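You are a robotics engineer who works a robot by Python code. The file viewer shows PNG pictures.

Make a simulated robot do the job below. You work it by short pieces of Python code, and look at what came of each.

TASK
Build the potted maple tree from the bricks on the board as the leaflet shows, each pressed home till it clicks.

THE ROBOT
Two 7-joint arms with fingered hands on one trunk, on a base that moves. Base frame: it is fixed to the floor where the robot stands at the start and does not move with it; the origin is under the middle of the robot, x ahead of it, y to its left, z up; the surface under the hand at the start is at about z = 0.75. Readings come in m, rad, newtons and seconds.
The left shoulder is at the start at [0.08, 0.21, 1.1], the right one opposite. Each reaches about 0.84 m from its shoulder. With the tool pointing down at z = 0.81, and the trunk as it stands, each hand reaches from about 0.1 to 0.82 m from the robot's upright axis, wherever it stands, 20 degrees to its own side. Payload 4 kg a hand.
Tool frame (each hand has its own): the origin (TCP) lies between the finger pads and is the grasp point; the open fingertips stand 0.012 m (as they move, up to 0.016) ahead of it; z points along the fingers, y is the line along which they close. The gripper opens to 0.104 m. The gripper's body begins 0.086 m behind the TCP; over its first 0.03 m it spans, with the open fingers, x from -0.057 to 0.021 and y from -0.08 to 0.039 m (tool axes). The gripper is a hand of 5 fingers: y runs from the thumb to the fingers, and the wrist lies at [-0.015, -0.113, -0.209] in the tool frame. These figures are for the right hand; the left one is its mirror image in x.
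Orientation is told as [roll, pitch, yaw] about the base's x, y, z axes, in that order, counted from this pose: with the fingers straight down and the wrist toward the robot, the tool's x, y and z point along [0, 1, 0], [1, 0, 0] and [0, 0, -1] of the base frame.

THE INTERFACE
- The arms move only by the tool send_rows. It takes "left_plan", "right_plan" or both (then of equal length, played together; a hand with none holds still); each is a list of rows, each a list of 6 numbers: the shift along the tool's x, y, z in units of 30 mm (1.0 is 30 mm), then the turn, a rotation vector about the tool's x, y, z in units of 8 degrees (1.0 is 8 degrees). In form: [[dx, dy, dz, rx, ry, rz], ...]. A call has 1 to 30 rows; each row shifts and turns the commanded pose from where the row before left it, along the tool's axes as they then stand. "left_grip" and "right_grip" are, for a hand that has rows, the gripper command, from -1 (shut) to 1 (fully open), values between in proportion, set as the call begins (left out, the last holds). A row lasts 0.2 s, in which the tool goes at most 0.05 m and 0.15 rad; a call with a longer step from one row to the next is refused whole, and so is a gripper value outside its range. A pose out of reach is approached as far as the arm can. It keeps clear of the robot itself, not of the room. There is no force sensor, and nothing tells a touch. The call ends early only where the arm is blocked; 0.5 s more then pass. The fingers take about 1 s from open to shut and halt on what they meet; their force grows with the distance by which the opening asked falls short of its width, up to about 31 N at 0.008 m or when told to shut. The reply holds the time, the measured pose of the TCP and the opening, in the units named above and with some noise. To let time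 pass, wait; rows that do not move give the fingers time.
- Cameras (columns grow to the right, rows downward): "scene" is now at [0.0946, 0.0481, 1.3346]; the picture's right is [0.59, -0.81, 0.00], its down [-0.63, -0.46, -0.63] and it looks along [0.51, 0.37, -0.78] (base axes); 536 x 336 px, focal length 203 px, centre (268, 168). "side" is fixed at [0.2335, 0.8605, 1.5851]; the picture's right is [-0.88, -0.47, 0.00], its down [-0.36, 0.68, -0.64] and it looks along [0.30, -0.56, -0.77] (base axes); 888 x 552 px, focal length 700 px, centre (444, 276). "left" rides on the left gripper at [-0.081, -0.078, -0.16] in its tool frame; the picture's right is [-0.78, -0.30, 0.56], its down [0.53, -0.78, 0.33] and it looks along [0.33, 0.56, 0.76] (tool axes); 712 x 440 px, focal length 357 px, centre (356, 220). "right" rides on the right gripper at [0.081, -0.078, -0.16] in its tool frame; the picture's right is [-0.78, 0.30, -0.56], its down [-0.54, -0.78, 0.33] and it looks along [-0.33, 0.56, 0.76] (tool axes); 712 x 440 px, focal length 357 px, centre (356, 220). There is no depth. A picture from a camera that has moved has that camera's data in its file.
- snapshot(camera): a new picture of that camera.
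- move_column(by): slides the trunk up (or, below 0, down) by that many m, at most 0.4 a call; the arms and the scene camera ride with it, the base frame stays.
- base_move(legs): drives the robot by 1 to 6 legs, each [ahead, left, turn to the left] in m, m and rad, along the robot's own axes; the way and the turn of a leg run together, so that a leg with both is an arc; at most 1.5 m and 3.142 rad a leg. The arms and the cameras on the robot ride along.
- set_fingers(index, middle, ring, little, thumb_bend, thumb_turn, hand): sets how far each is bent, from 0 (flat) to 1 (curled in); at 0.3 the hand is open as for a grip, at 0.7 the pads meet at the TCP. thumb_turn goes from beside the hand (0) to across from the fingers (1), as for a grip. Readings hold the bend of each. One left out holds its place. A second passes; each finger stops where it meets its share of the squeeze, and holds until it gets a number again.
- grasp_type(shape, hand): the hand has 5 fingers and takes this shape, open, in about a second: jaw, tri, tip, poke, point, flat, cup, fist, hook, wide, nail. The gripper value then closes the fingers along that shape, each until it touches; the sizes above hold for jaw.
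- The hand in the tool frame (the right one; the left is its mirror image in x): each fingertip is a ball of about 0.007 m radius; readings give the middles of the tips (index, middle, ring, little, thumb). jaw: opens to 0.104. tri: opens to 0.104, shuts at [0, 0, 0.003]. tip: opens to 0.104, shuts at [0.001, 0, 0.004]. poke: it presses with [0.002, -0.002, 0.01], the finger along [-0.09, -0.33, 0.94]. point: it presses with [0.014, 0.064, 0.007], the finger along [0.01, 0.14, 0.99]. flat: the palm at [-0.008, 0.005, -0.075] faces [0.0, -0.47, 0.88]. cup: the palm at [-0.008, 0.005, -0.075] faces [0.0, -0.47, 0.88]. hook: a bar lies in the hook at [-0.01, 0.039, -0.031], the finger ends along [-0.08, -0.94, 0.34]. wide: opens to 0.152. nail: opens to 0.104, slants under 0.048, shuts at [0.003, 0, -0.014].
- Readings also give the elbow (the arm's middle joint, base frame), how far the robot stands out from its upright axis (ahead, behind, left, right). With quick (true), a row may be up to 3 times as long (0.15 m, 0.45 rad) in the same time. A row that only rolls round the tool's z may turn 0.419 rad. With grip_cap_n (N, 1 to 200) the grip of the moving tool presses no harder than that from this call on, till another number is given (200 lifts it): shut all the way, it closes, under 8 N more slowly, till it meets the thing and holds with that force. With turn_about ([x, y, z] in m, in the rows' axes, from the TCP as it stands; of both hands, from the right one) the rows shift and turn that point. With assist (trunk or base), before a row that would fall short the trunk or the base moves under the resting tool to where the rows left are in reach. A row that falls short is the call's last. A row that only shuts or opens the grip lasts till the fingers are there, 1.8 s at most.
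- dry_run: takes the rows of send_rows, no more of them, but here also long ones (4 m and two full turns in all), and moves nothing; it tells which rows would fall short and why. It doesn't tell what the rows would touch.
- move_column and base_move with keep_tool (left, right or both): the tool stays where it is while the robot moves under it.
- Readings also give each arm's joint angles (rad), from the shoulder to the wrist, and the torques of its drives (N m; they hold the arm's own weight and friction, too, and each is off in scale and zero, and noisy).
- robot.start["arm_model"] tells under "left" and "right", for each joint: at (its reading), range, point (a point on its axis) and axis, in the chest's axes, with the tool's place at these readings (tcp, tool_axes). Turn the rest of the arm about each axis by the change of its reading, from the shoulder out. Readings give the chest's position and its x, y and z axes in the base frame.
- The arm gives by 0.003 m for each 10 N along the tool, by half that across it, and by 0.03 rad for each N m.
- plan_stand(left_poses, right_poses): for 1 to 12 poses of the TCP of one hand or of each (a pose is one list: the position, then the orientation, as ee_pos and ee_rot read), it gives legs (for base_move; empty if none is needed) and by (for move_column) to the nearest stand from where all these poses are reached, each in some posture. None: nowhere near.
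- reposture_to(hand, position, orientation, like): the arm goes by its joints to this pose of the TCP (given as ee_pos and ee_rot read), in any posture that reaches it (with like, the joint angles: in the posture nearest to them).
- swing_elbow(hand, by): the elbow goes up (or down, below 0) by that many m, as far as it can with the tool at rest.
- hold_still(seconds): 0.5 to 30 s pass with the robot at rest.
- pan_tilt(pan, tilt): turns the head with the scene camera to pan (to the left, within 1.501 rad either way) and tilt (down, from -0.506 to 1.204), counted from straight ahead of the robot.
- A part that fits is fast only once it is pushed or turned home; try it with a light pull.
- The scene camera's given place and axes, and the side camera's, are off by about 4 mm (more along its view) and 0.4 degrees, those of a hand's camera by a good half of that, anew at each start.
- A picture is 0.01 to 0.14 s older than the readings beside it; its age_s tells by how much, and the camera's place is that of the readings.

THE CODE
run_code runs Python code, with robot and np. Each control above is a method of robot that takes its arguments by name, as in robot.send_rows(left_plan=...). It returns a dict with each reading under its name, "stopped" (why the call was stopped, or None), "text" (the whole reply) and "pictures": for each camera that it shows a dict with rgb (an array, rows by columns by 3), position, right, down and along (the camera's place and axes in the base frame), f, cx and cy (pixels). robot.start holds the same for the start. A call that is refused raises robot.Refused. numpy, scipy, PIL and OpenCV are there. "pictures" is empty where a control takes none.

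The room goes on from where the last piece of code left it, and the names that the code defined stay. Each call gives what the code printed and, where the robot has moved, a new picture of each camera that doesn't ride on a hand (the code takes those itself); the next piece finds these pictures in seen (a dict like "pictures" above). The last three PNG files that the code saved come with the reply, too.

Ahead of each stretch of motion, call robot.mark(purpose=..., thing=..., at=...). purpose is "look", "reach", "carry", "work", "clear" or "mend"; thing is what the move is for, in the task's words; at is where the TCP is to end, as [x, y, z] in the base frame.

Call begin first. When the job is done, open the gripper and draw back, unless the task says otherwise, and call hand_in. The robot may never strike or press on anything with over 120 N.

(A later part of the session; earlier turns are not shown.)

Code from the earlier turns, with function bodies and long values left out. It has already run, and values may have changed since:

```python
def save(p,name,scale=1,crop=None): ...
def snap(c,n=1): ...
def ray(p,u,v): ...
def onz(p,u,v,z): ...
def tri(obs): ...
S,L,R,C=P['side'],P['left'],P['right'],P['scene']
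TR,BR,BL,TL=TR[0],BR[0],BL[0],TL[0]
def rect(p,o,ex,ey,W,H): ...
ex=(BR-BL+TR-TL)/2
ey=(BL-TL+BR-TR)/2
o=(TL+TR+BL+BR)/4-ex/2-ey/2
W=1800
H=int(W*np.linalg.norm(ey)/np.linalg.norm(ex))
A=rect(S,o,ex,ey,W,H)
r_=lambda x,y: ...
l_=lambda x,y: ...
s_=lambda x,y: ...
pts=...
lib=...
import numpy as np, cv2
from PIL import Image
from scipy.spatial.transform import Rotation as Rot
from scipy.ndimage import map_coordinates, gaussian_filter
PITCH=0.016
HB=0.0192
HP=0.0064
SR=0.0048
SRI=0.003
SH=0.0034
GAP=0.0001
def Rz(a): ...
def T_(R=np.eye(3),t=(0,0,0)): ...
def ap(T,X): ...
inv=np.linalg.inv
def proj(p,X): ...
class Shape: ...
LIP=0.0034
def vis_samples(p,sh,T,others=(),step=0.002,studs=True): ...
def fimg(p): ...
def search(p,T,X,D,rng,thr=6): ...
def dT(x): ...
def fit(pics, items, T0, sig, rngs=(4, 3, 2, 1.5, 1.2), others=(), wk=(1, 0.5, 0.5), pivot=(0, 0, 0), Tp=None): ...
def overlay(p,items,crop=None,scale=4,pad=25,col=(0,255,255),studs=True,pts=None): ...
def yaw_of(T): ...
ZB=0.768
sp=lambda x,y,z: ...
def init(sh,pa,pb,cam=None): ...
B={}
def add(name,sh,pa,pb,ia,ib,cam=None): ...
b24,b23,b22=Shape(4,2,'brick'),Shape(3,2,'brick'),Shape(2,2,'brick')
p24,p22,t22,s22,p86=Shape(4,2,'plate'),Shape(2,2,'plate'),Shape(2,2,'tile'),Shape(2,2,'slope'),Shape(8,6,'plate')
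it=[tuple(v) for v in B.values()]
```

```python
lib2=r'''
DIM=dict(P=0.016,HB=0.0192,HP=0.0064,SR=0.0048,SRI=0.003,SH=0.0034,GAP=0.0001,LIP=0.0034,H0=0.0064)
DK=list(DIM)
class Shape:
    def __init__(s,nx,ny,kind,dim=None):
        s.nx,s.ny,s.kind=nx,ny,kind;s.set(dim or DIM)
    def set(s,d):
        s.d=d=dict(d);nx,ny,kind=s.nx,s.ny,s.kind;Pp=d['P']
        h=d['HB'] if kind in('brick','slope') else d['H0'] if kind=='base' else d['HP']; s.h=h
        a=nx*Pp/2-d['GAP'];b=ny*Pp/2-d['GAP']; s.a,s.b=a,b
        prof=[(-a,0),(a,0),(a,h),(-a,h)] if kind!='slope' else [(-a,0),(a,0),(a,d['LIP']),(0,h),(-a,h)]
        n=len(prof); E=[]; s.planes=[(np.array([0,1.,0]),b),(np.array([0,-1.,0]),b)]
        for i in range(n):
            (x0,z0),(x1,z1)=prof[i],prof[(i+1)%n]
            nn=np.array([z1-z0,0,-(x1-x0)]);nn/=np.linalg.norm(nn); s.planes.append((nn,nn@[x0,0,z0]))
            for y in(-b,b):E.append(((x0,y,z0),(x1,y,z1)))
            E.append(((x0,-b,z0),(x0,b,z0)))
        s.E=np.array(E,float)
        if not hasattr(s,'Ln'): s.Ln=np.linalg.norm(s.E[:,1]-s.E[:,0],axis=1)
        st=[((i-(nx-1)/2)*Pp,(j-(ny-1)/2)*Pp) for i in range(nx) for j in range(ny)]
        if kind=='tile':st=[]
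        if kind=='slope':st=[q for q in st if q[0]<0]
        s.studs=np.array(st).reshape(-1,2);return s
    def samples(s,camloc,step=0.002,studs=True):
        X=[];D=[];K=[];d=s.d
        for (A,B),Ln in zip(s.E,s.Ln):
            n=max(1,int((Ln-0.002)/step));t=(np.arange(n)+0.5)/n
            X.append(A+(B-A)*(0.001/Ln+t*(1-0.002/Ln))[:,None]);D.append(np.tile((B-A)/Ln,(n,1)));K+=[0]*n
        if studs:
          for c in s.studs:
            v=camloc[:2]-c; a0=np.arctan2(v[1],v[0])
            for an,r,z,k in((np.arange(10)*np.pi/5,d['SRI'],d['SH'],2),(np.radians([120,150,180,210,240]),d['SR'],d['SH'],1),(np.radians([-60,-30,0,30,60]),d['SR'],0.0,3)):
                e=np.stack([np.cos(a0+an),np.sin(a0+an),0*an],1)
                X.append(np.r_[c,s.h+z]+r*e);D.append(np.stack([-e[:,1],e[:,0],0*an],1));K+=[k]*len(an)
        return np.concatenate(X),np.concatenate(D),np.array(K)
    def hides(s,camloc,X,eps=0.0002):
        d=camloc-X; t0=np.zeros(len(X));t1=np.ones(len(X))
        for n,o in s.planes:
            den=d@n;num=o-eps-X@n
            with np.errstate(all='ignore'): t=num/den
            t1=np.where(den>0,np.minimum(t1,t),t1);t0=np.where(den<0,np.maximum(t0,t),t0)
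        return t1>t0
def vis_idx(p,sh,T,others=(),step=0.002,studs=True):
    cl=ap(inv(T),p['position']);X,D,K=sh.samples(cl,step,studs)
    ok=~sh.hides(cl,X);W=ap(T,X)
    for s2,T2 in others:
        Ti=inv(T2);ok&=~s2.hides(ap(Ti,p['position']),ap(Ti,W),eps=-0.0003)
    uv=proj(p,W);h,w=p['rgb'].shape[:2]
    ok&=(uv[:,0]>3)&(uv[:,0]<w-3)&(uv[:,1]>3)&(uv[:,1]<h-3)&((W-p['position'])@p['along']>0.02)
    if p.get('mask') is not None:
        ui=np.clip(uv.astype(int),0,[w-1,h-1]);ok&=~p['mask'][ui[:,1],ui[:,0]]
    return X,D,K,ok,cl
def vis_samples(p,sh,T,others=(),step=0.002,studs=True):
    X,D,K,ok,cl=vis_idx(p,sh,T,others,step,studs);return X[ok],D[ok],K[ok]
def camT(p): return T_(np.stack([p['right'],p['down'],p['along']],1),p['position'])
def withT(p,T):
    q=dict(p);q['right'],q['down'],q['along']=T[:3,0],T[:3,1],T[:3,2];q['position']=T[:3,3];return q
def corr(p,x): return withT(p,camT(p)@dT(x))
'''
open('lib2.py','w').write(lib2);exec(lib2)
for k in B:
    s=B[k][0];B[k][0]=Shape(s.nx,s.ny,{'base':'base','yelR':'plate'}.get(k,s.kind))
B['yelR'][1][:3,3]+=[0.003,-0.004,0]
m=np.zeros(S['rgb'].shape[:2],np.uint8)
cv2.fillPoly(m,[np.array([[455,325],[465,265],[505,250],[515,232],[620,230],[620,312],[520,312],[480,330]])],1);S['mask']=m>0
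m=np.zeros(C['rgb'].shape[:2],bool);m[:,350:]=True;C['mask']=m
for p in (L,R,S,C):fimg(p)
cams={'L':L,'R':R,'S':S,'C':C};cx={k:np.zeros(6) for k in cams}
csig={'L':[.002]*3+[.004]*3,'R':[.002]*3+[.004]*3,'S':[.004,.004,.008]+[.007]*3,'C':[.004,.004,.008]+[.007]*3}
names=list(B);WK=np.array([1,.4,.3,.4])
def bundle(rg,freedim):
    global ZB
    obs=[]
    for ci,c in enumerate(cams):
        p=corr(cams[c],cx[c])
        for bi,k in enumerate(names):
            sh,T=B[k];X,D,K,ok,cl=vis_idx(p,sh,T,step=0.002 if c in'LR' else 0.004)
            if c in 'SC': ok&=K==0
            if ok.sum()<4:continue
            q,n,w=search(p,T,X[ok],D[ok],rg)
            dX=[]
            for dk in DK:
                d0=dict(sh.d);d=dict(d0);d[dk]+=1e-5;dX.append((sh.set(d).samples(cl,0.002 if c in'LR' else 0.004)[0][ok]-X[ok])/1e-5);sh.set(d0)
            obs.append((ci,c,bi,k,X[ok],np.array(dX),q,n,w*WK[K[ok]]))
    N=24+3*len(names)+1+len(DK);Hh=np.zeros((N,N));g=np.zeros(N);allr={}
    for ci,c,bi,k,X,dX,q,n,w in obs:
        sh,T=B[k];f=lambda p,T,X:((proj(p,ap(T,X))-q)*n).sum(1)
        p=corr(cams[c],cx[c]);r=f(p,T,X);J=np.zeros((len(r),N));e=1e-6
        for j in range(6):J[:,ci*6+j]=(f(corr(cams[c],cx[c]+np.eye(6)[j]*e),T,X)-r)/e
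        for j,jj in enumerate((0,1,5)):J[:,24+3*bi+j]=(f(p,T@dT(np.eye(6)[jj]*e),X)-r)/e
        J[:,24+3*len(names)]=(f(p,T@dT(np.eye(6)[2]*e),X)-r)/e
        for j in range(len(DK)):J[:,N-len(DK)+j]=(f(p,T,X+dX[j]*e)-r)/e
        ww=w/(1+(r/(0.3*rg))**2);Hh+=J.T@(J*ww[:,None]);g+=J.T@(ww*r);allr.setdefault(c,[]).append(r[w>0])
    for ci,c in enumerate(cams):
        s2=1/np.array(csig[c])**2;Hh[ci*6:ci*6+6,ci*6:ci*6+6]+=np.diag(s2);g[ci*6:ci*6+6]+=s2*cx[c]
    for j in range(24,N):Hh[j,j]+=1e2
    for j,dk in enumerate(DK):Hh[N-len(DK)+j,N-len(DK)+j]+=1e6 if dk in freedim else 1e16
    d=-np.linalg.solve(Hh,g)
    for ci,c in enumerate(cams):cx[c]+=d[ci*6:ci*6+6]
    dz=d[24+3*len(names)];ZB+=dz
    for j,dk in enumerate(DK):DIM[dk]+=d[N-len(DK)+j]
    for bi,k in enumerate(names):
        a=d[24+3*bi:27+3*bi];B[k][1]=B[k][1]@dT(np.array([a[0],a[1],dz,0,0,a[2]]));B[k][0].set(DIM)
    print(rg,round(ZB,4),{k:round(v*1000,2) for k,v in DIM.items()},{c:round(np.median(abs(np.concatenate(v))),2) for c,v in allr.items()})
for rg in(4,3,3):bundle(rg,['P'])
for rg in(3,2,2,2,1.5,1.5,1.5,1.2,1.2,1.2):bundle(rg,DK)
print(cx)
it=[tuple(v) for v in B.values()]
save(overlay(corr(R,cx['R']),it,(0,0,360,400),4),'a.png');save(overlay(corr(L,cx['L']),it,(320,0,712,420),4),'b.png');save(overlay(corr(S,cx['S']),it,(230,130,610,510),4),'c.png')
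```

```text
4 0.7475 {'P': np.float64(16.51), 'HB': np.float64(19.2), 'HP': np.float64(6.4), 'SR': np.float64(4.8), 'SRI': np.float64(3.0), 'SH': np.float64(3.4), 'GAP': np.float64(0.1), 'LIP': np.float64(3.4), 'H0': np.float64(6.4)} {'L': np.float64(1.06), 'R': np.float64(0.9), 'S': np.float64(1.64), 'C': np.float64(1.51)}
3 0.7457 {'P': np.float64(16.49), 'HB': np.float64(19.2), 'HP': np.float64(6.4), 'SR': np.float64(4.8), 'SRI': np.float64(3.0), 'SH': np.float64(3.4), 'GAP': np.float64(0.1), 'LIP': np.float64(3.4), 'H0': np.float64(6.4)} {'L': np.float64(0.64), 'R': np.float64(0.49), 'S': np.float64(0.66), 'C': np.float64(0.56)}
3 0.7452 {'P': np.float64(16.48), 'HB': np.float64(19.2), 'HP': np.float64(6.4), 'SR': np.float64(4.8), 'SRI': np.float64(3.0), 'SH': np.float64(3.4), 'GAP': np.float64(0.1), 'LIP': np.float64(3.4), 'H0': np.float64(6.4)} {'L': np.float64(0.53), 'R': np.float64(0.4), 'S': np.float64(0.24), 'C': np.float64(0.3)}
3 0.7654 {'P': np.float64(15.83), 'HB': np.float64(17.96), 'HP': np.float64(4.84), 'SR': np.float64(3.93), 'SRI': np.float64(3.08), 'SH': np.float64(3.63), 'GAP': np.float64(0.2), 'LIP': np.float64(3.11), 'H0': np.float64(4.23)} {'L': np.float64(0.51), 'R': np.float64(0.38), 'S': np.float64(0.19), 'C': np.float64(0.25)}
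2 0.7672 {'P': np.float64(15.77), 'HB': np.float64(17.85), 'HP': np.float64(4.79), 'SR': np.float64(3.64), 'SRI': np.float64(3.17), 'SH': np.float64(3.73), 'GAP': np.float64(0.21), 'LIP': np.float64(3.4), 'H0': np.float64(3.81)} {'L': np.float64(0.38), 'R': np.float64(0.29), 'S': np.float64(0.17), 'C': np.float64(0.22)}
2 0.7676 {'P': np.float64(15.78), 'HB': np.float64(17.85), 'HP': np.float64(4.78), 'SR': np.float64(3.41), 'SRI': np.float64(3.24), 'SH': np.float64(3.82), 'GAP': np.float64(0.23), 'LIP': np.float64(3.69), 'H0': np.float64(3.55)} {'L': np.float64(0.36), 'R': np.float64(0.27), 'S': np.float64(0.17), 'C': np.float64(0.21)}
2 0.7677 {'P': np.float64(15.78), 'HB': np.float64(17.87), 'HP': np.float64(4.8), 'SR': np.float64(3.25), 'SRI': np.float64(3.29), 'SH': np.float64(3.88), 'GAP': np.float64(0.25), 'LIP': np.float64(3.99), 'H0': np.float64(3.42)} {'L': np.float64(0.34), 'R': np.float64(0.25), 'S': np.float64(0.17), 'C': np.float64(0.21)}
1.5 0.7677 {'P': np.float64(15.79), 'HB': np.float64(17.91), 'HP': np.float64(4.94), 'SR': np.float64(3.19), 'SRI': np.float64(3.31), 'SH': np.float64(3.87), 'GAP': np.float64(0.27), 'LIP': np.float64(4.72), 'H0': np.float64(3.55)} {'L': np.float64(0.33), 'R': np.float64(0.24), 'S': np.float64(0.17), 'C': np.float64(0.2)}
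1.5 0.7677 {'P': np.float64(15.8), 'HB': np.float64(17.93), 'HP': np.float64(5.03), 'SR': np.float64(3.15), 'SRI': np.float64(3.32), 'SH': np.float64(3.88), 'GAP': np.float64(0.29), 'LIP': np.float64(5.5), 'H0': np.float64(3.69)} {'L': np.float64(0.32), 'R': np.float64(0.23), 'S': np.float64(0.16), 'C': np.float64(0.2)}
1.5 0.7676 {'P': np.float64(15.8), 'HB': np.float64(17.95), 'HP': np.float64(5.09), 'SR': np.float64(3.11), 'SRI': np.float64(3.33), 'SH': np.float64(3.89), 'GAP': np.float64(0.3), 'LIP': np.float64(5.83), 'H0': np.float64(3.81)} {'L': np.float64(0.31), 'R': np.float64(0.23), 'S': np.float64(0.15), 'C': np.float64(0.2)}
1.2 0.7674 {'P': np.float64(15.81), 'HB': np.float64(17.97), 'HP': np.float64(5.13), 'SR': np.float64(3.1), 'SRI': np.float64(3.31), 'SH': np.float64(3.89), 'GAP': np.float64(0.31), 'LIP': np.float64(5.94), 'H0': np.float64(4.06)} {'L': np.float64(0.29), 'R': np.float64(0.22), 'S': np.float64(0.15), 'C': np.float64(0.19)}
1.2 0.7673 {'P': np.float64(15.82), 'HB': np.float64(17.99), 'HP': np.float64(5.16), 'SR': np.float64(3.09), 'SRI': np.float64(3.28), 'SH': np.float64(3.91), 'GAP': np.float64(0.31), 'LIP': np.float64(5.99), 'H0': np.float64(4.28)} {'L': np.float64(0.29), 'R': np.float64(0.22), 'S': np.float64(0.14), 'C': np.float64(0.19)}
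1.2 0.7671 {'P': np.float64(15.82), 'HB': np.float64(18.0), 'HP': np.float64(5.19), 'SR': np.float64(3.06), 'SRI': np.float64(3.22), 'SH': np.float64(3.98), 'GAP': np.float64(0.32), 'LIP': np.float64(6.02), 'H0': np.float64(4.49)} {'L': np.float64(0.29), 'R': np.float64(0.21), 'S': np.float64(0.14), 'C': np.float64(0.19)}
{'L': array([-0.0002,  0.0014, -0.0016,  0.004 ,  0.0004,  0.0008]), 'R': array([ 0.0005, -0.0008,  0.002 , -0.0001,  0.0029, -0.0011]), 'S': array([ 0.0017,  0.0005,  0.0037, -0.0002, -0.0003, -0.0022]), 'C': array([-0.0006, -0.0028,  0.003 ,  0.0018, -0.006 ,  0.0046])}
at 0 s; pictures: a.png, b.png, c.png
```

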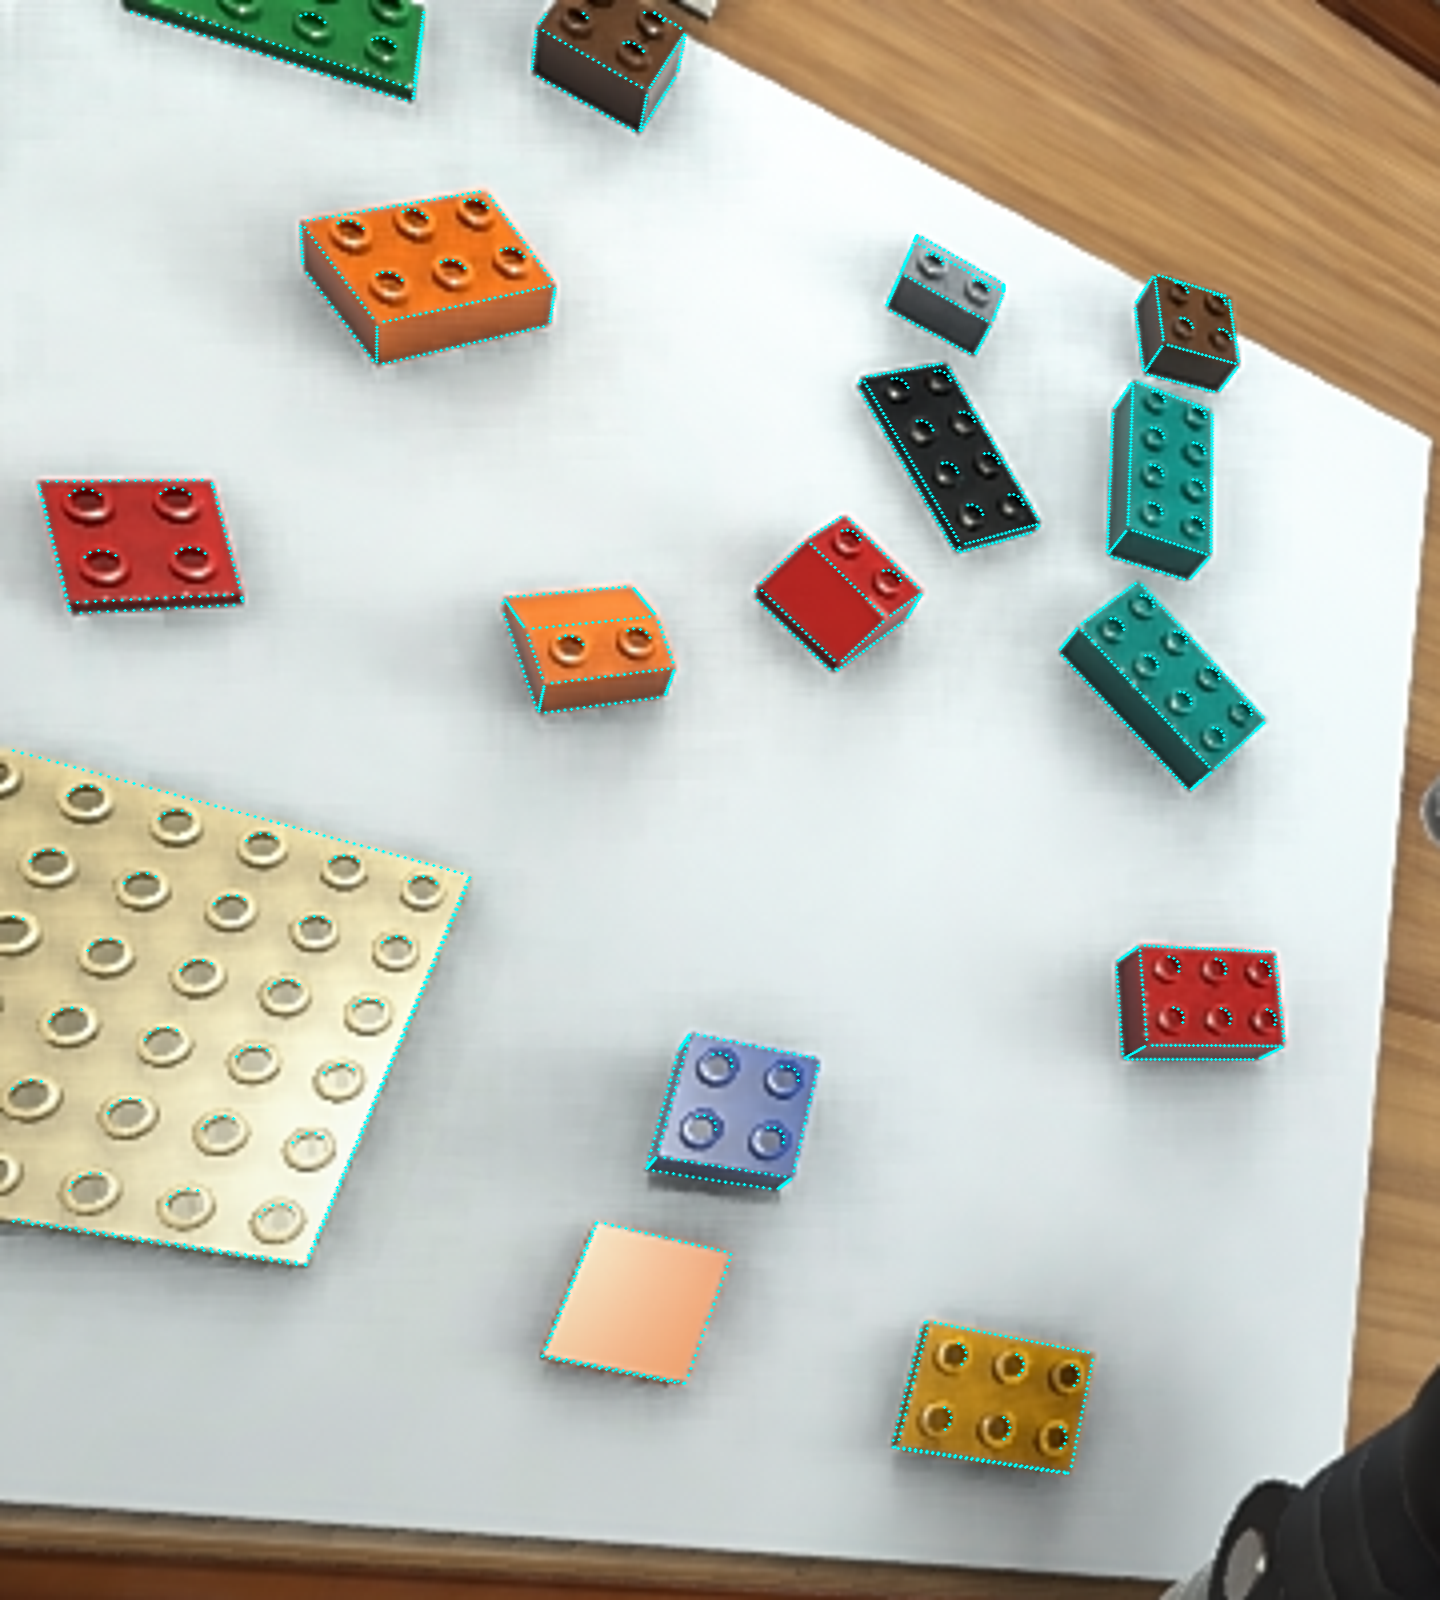

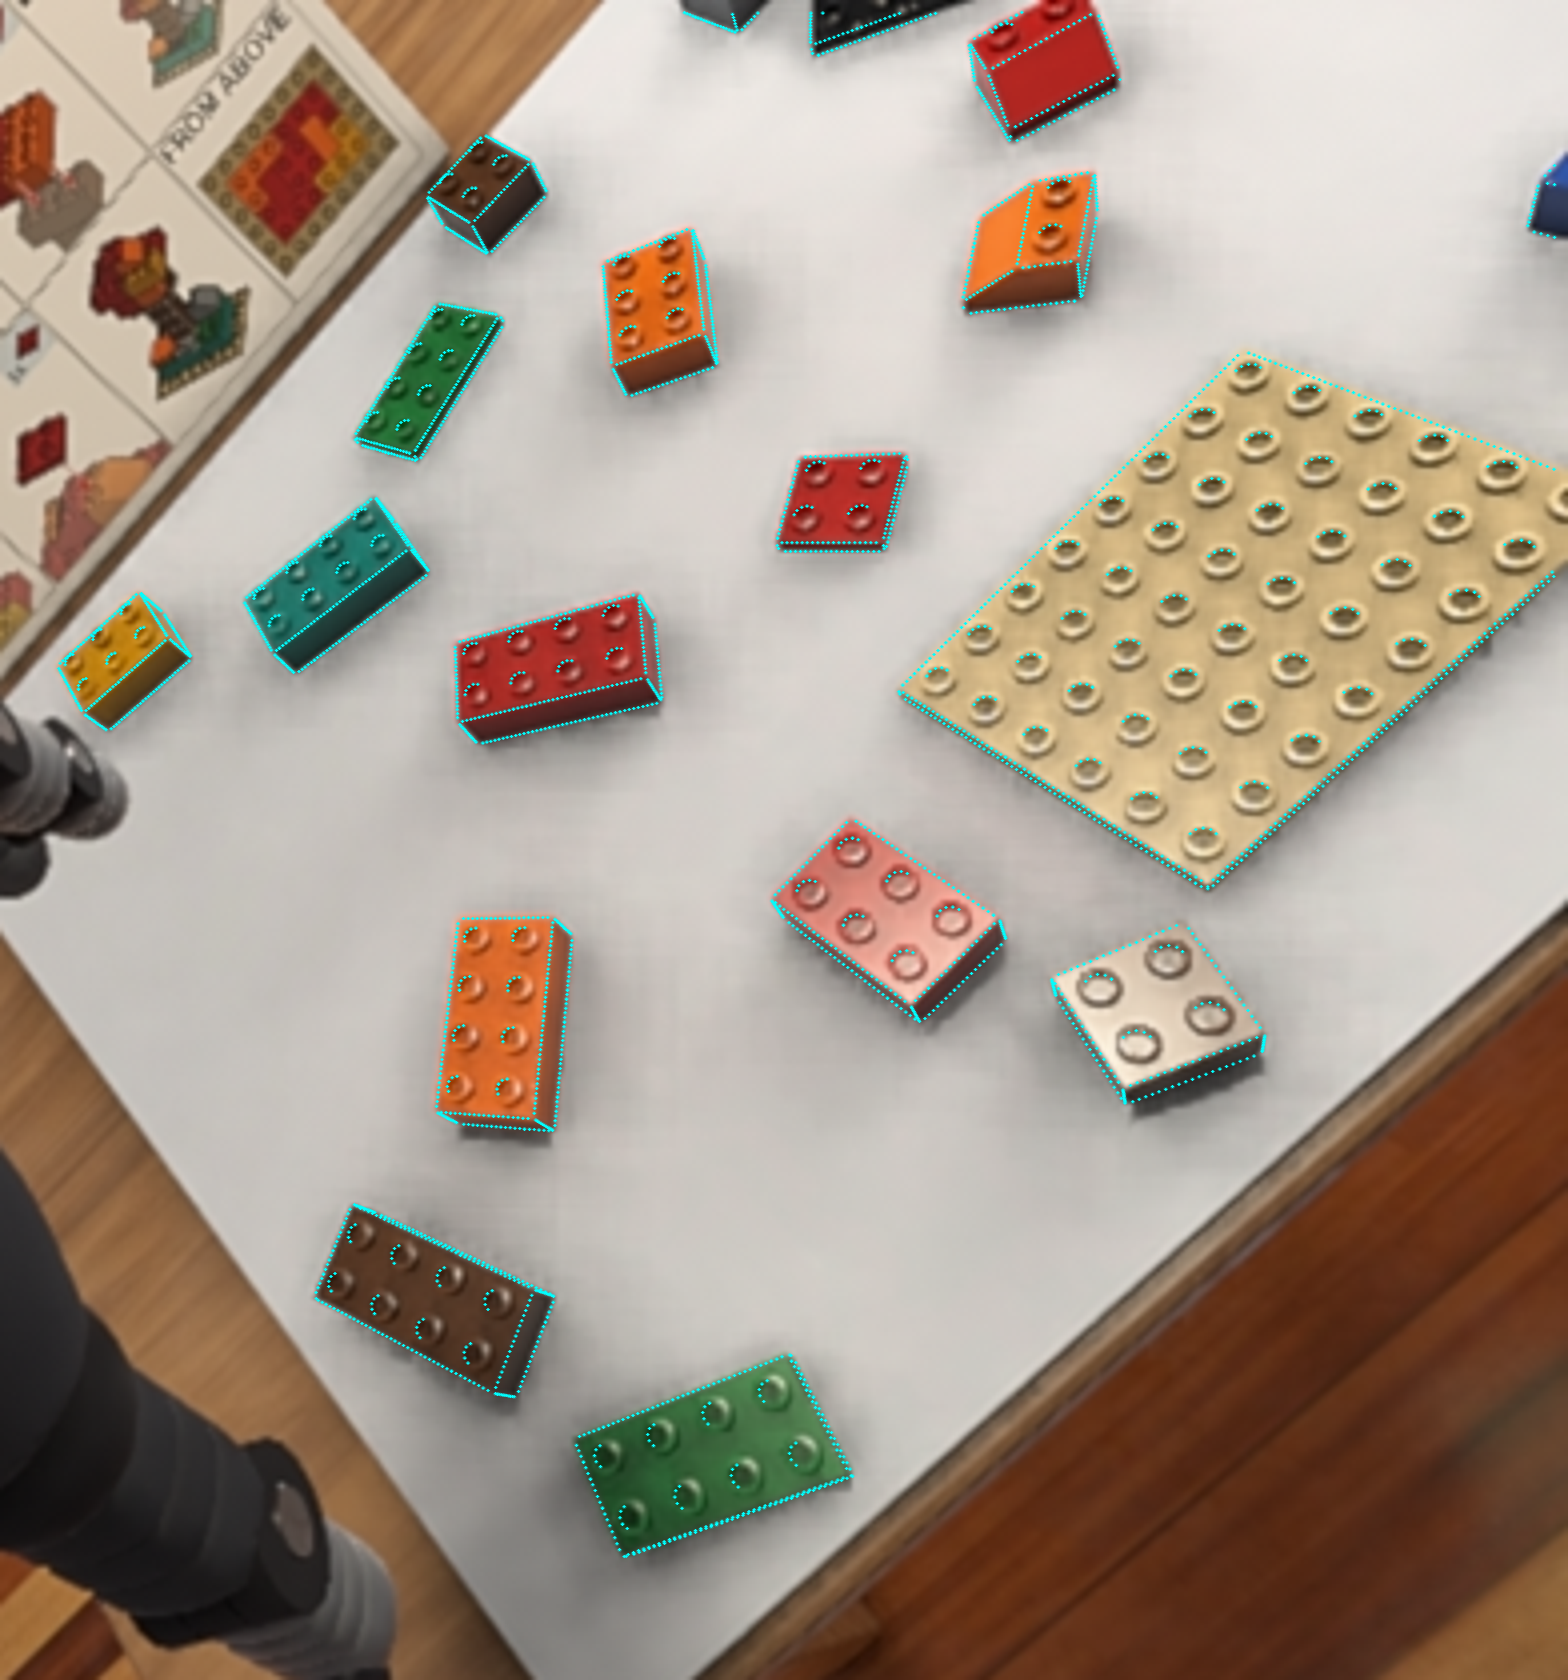

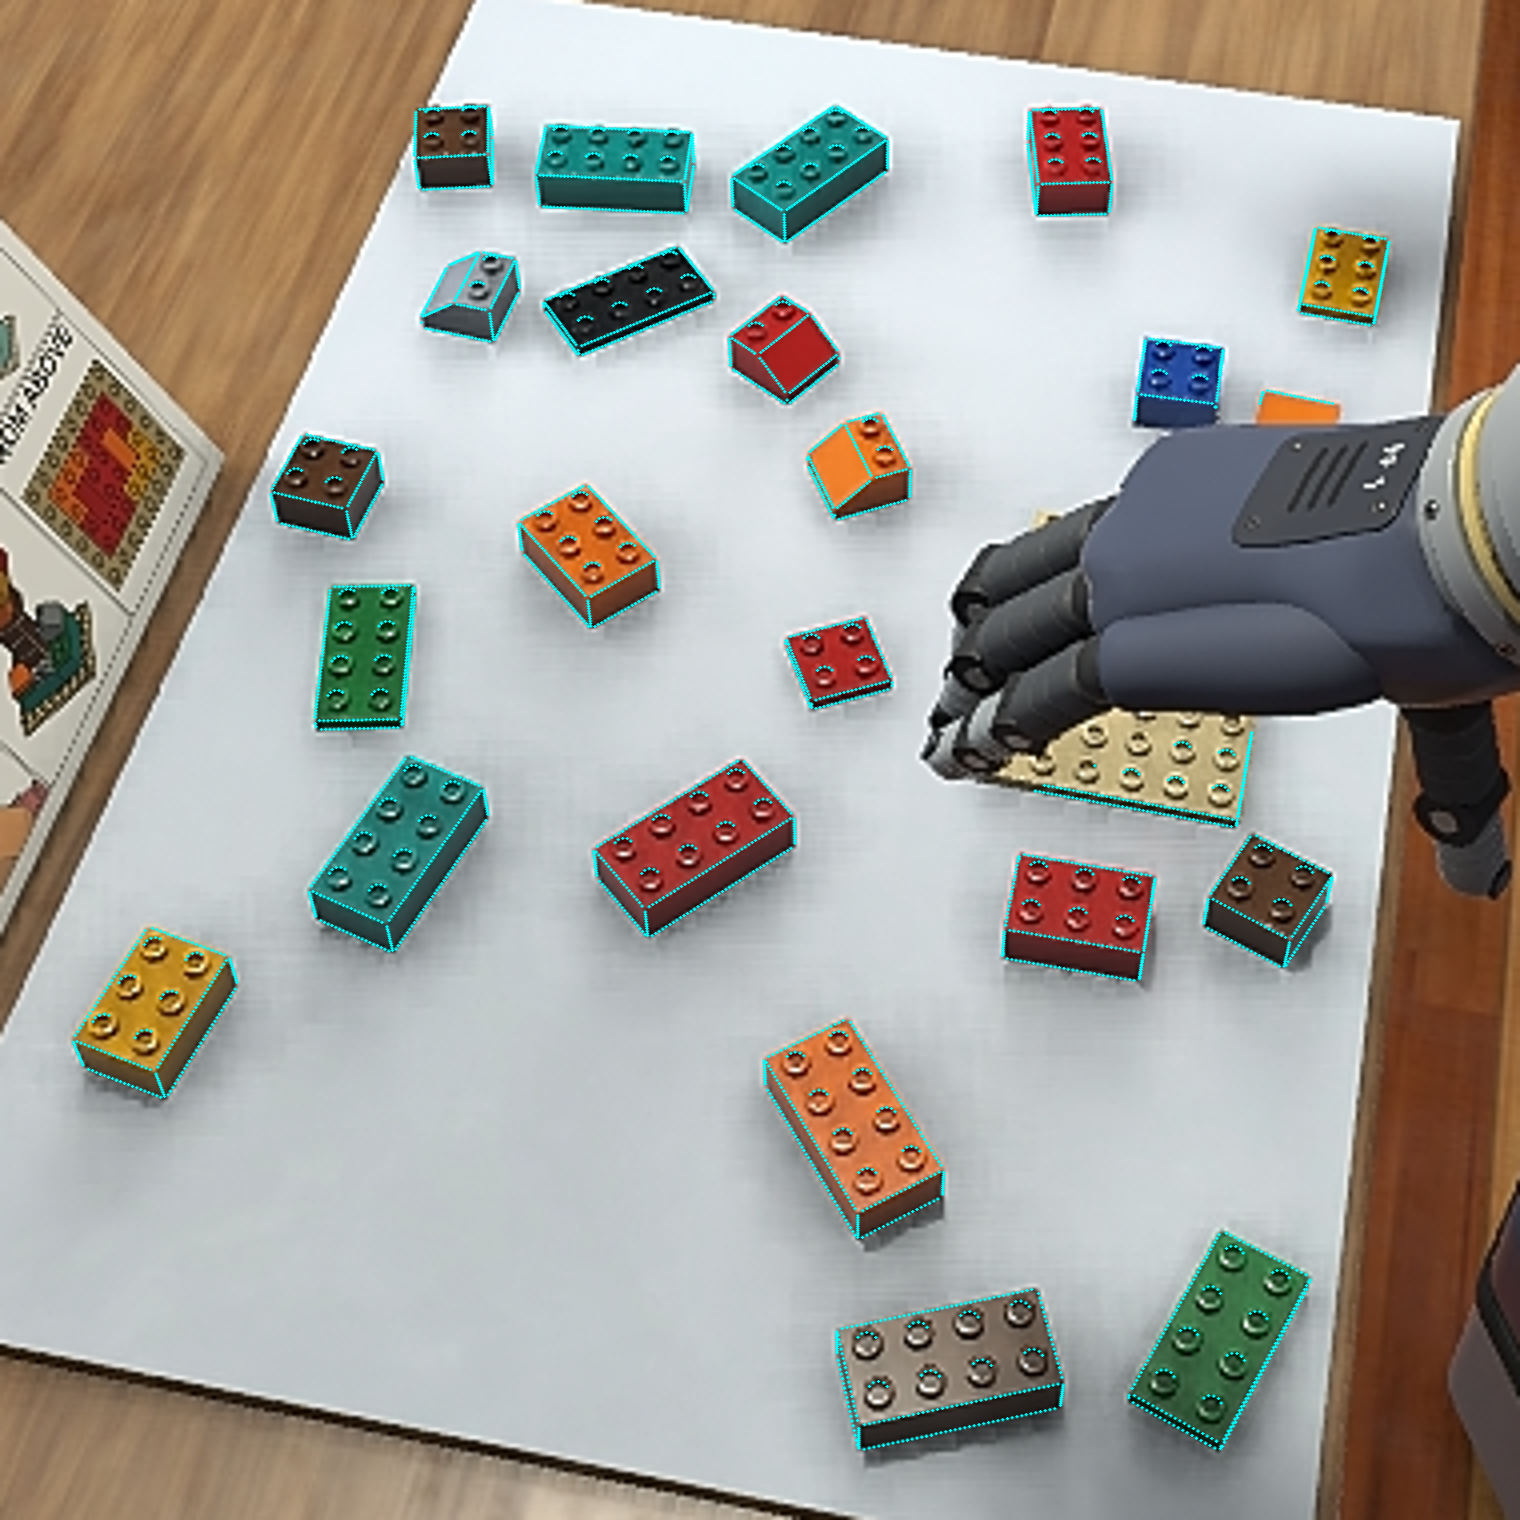

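```python
Sc,Cc,Lc,Rc=[corr(cams[k],cx[k]) for k in 'SCLR']
Tb=B['base'][1];print(Tb, yaw_of(Tb))
uv=lambda X:ap(inv(Tb),X)
for k,(sh,T) in B.items():print(k,T[:2,3],round(yaw_of(T),1),'uv',uv(T[:3,3])[:2],'psi',round((yaw_of(T)-yaw_of(Tb)-90+180)%360-180,1))
print('robot',uv([0,0,0]))
print('stool',uv(onz(Cc,243.5,225,0)),uv(onz(Cc,285.5,240.5,0)))
print('leg',uv(onz(Cc,217,243,0)))
print('table corners',uv(onz(Sc,601,124,0.76)),uv(onz(Sc,252,81,0.76)),uv(onz(Cc,429,262,0.76)),uv(onz(Cc,162,163,0.76)))
print('board',[uv(onz(Sc,*q,ZB))[:2] for q in((351,127),(595,160),(556,531),(199,460))])
for z in(0.15,0.25,0.35):print('base front',z,onz(Sc,595,470,z),onz(Sc,635,375,z))
print('leaflet',[uv(q) for q in(TL,TR,BL,BR)])
save(C,'a.png',3);save(S,'b.png',2)
```

```text
[[ 0.2659  0.964   0.      0.4399]
 [-0.964   0.2659  0.      0.2493]
 [ 0.      0.      1.      0.7671]
 [ 0.      0.      0.      1.    ]] -74.58135605020325
tealA [0.7421 0.1146] 24.2 uv [0.2103 0.2555] psi 8.8
tealB [0.6678 0.0779] -105.8 uv [0.2259 0.1741] psi -121.2
tealC [0.6272 0.4492] -88.3 uv [-0.1429  0.2337] psi -103.7
black [0.7002 0.1744] 58.8 uv [0.1414 0.231 ] psi 43.4
greenF [0.6903 0.3793] -60.4 uv [-0.0587  0.2759] psi -75.8
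greenN [0.3067 0.4774] -93.1 uv [-0.2552 -0.0678] psi -108.5
grey [0.7563 0.2069] 12.5 uv [0.125  0.2938] psi -3.0
oslope [0.5716 0.2161] 48.5 uv [0.0671 0.1181] psi 33.1
rslope [0.627  0.1746] 166.3 uv [0.1218 0.1605] psi 150.9
tile [0.4315 0.113 ] 12.2 uv [ 0.1292 -0.0443] psi -3.2
brownR [0.8104 0.1354] 32.4 uv [0.2083 0.3268] psi 17.0
brownF [0.7466 0.3213] 11.7 uv [0.0122 0.3148] psi -3.7
brownN [0.3546 0.3266] -5.5 uv [-0.0971 -0.0617] psi -20.9
brown24 [0.375  0.5282] -139.6 uv [-0.286   0.0116] psi -155.0
red24 [0.5382 0.3994] -114.6 uv [-0.1185  0.1347] psi -130.0
or24 [0.4392 0.4695] -33.1 uv [-0.2124  0.0579] psi -48.5
or23 [0.6399 0.3038] -24.7 uv [0.0007 0.2072] psi -40.1
red23R [0.574  0.0194] -59.8 uv [0.2573 0.0681] psi -75.2
red23N [0.4088 0.363 ] -163.3 uv [-0.1178  0.0002] psi -178.7
yelR [0.4463 0.0227] -76.0 uv [ 0.2201 -0.0541] psi -91.4
yelF [0.6629 0.5401] -84.1 uv [-0.221   0.2923] psi -99.6
redpl [0.535  0.3003] 46.2 uv [-0.0238  0.1052] psi 30.8
blue [0.4793 0.1189] 18.0 uv [0.1362 0.0033] psi 2.6
base [0.4399 0.2493] -74.6 uv [-0.  0.] psi -90.0
robot [ 0.1234 -0.4904 -0.7671]
stool [-0.2699  0.0925 -0.7671] [ 0.034   0.0922 -0.7671]
leg [-0.3798 -0.0801 -0.7671]
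table corners [ 0.4435 -0.096  -0.0071] [ 0.428   0.5884 -0.0071] [ 0.4429 -0.0998 -0.0071] [-0.4479 -0.0642 -0.0071]
board [array([0.3251, 0.351 ]), array([ 0.3314, -0.093 ]), array([-0.3302, -0.1026]), array([-0.3389,  0.3398])]
base front 0.15 [0.2439 0.138  0.15  ] [ 0.2428 -0.1327  0.15  ]
base front 0.25 [0.2432 0.1882 0.25  ] [ 0.2421 -0.0635  0.25  ]
base front 0.35 [0.2424 0.2385 0.35  ] [0.2414 0.0057 0.35  ]
leaflet [array([-0.396 ,  0.5235,  0.2455]), array([0.0316, 0.5201, 0.2512]), array([-0.3861,  0.3654, -0.0143]), array([ 0.0334,  0.3727, -0.009 ])]
at 0 s; pictures: a.png, b.png
```

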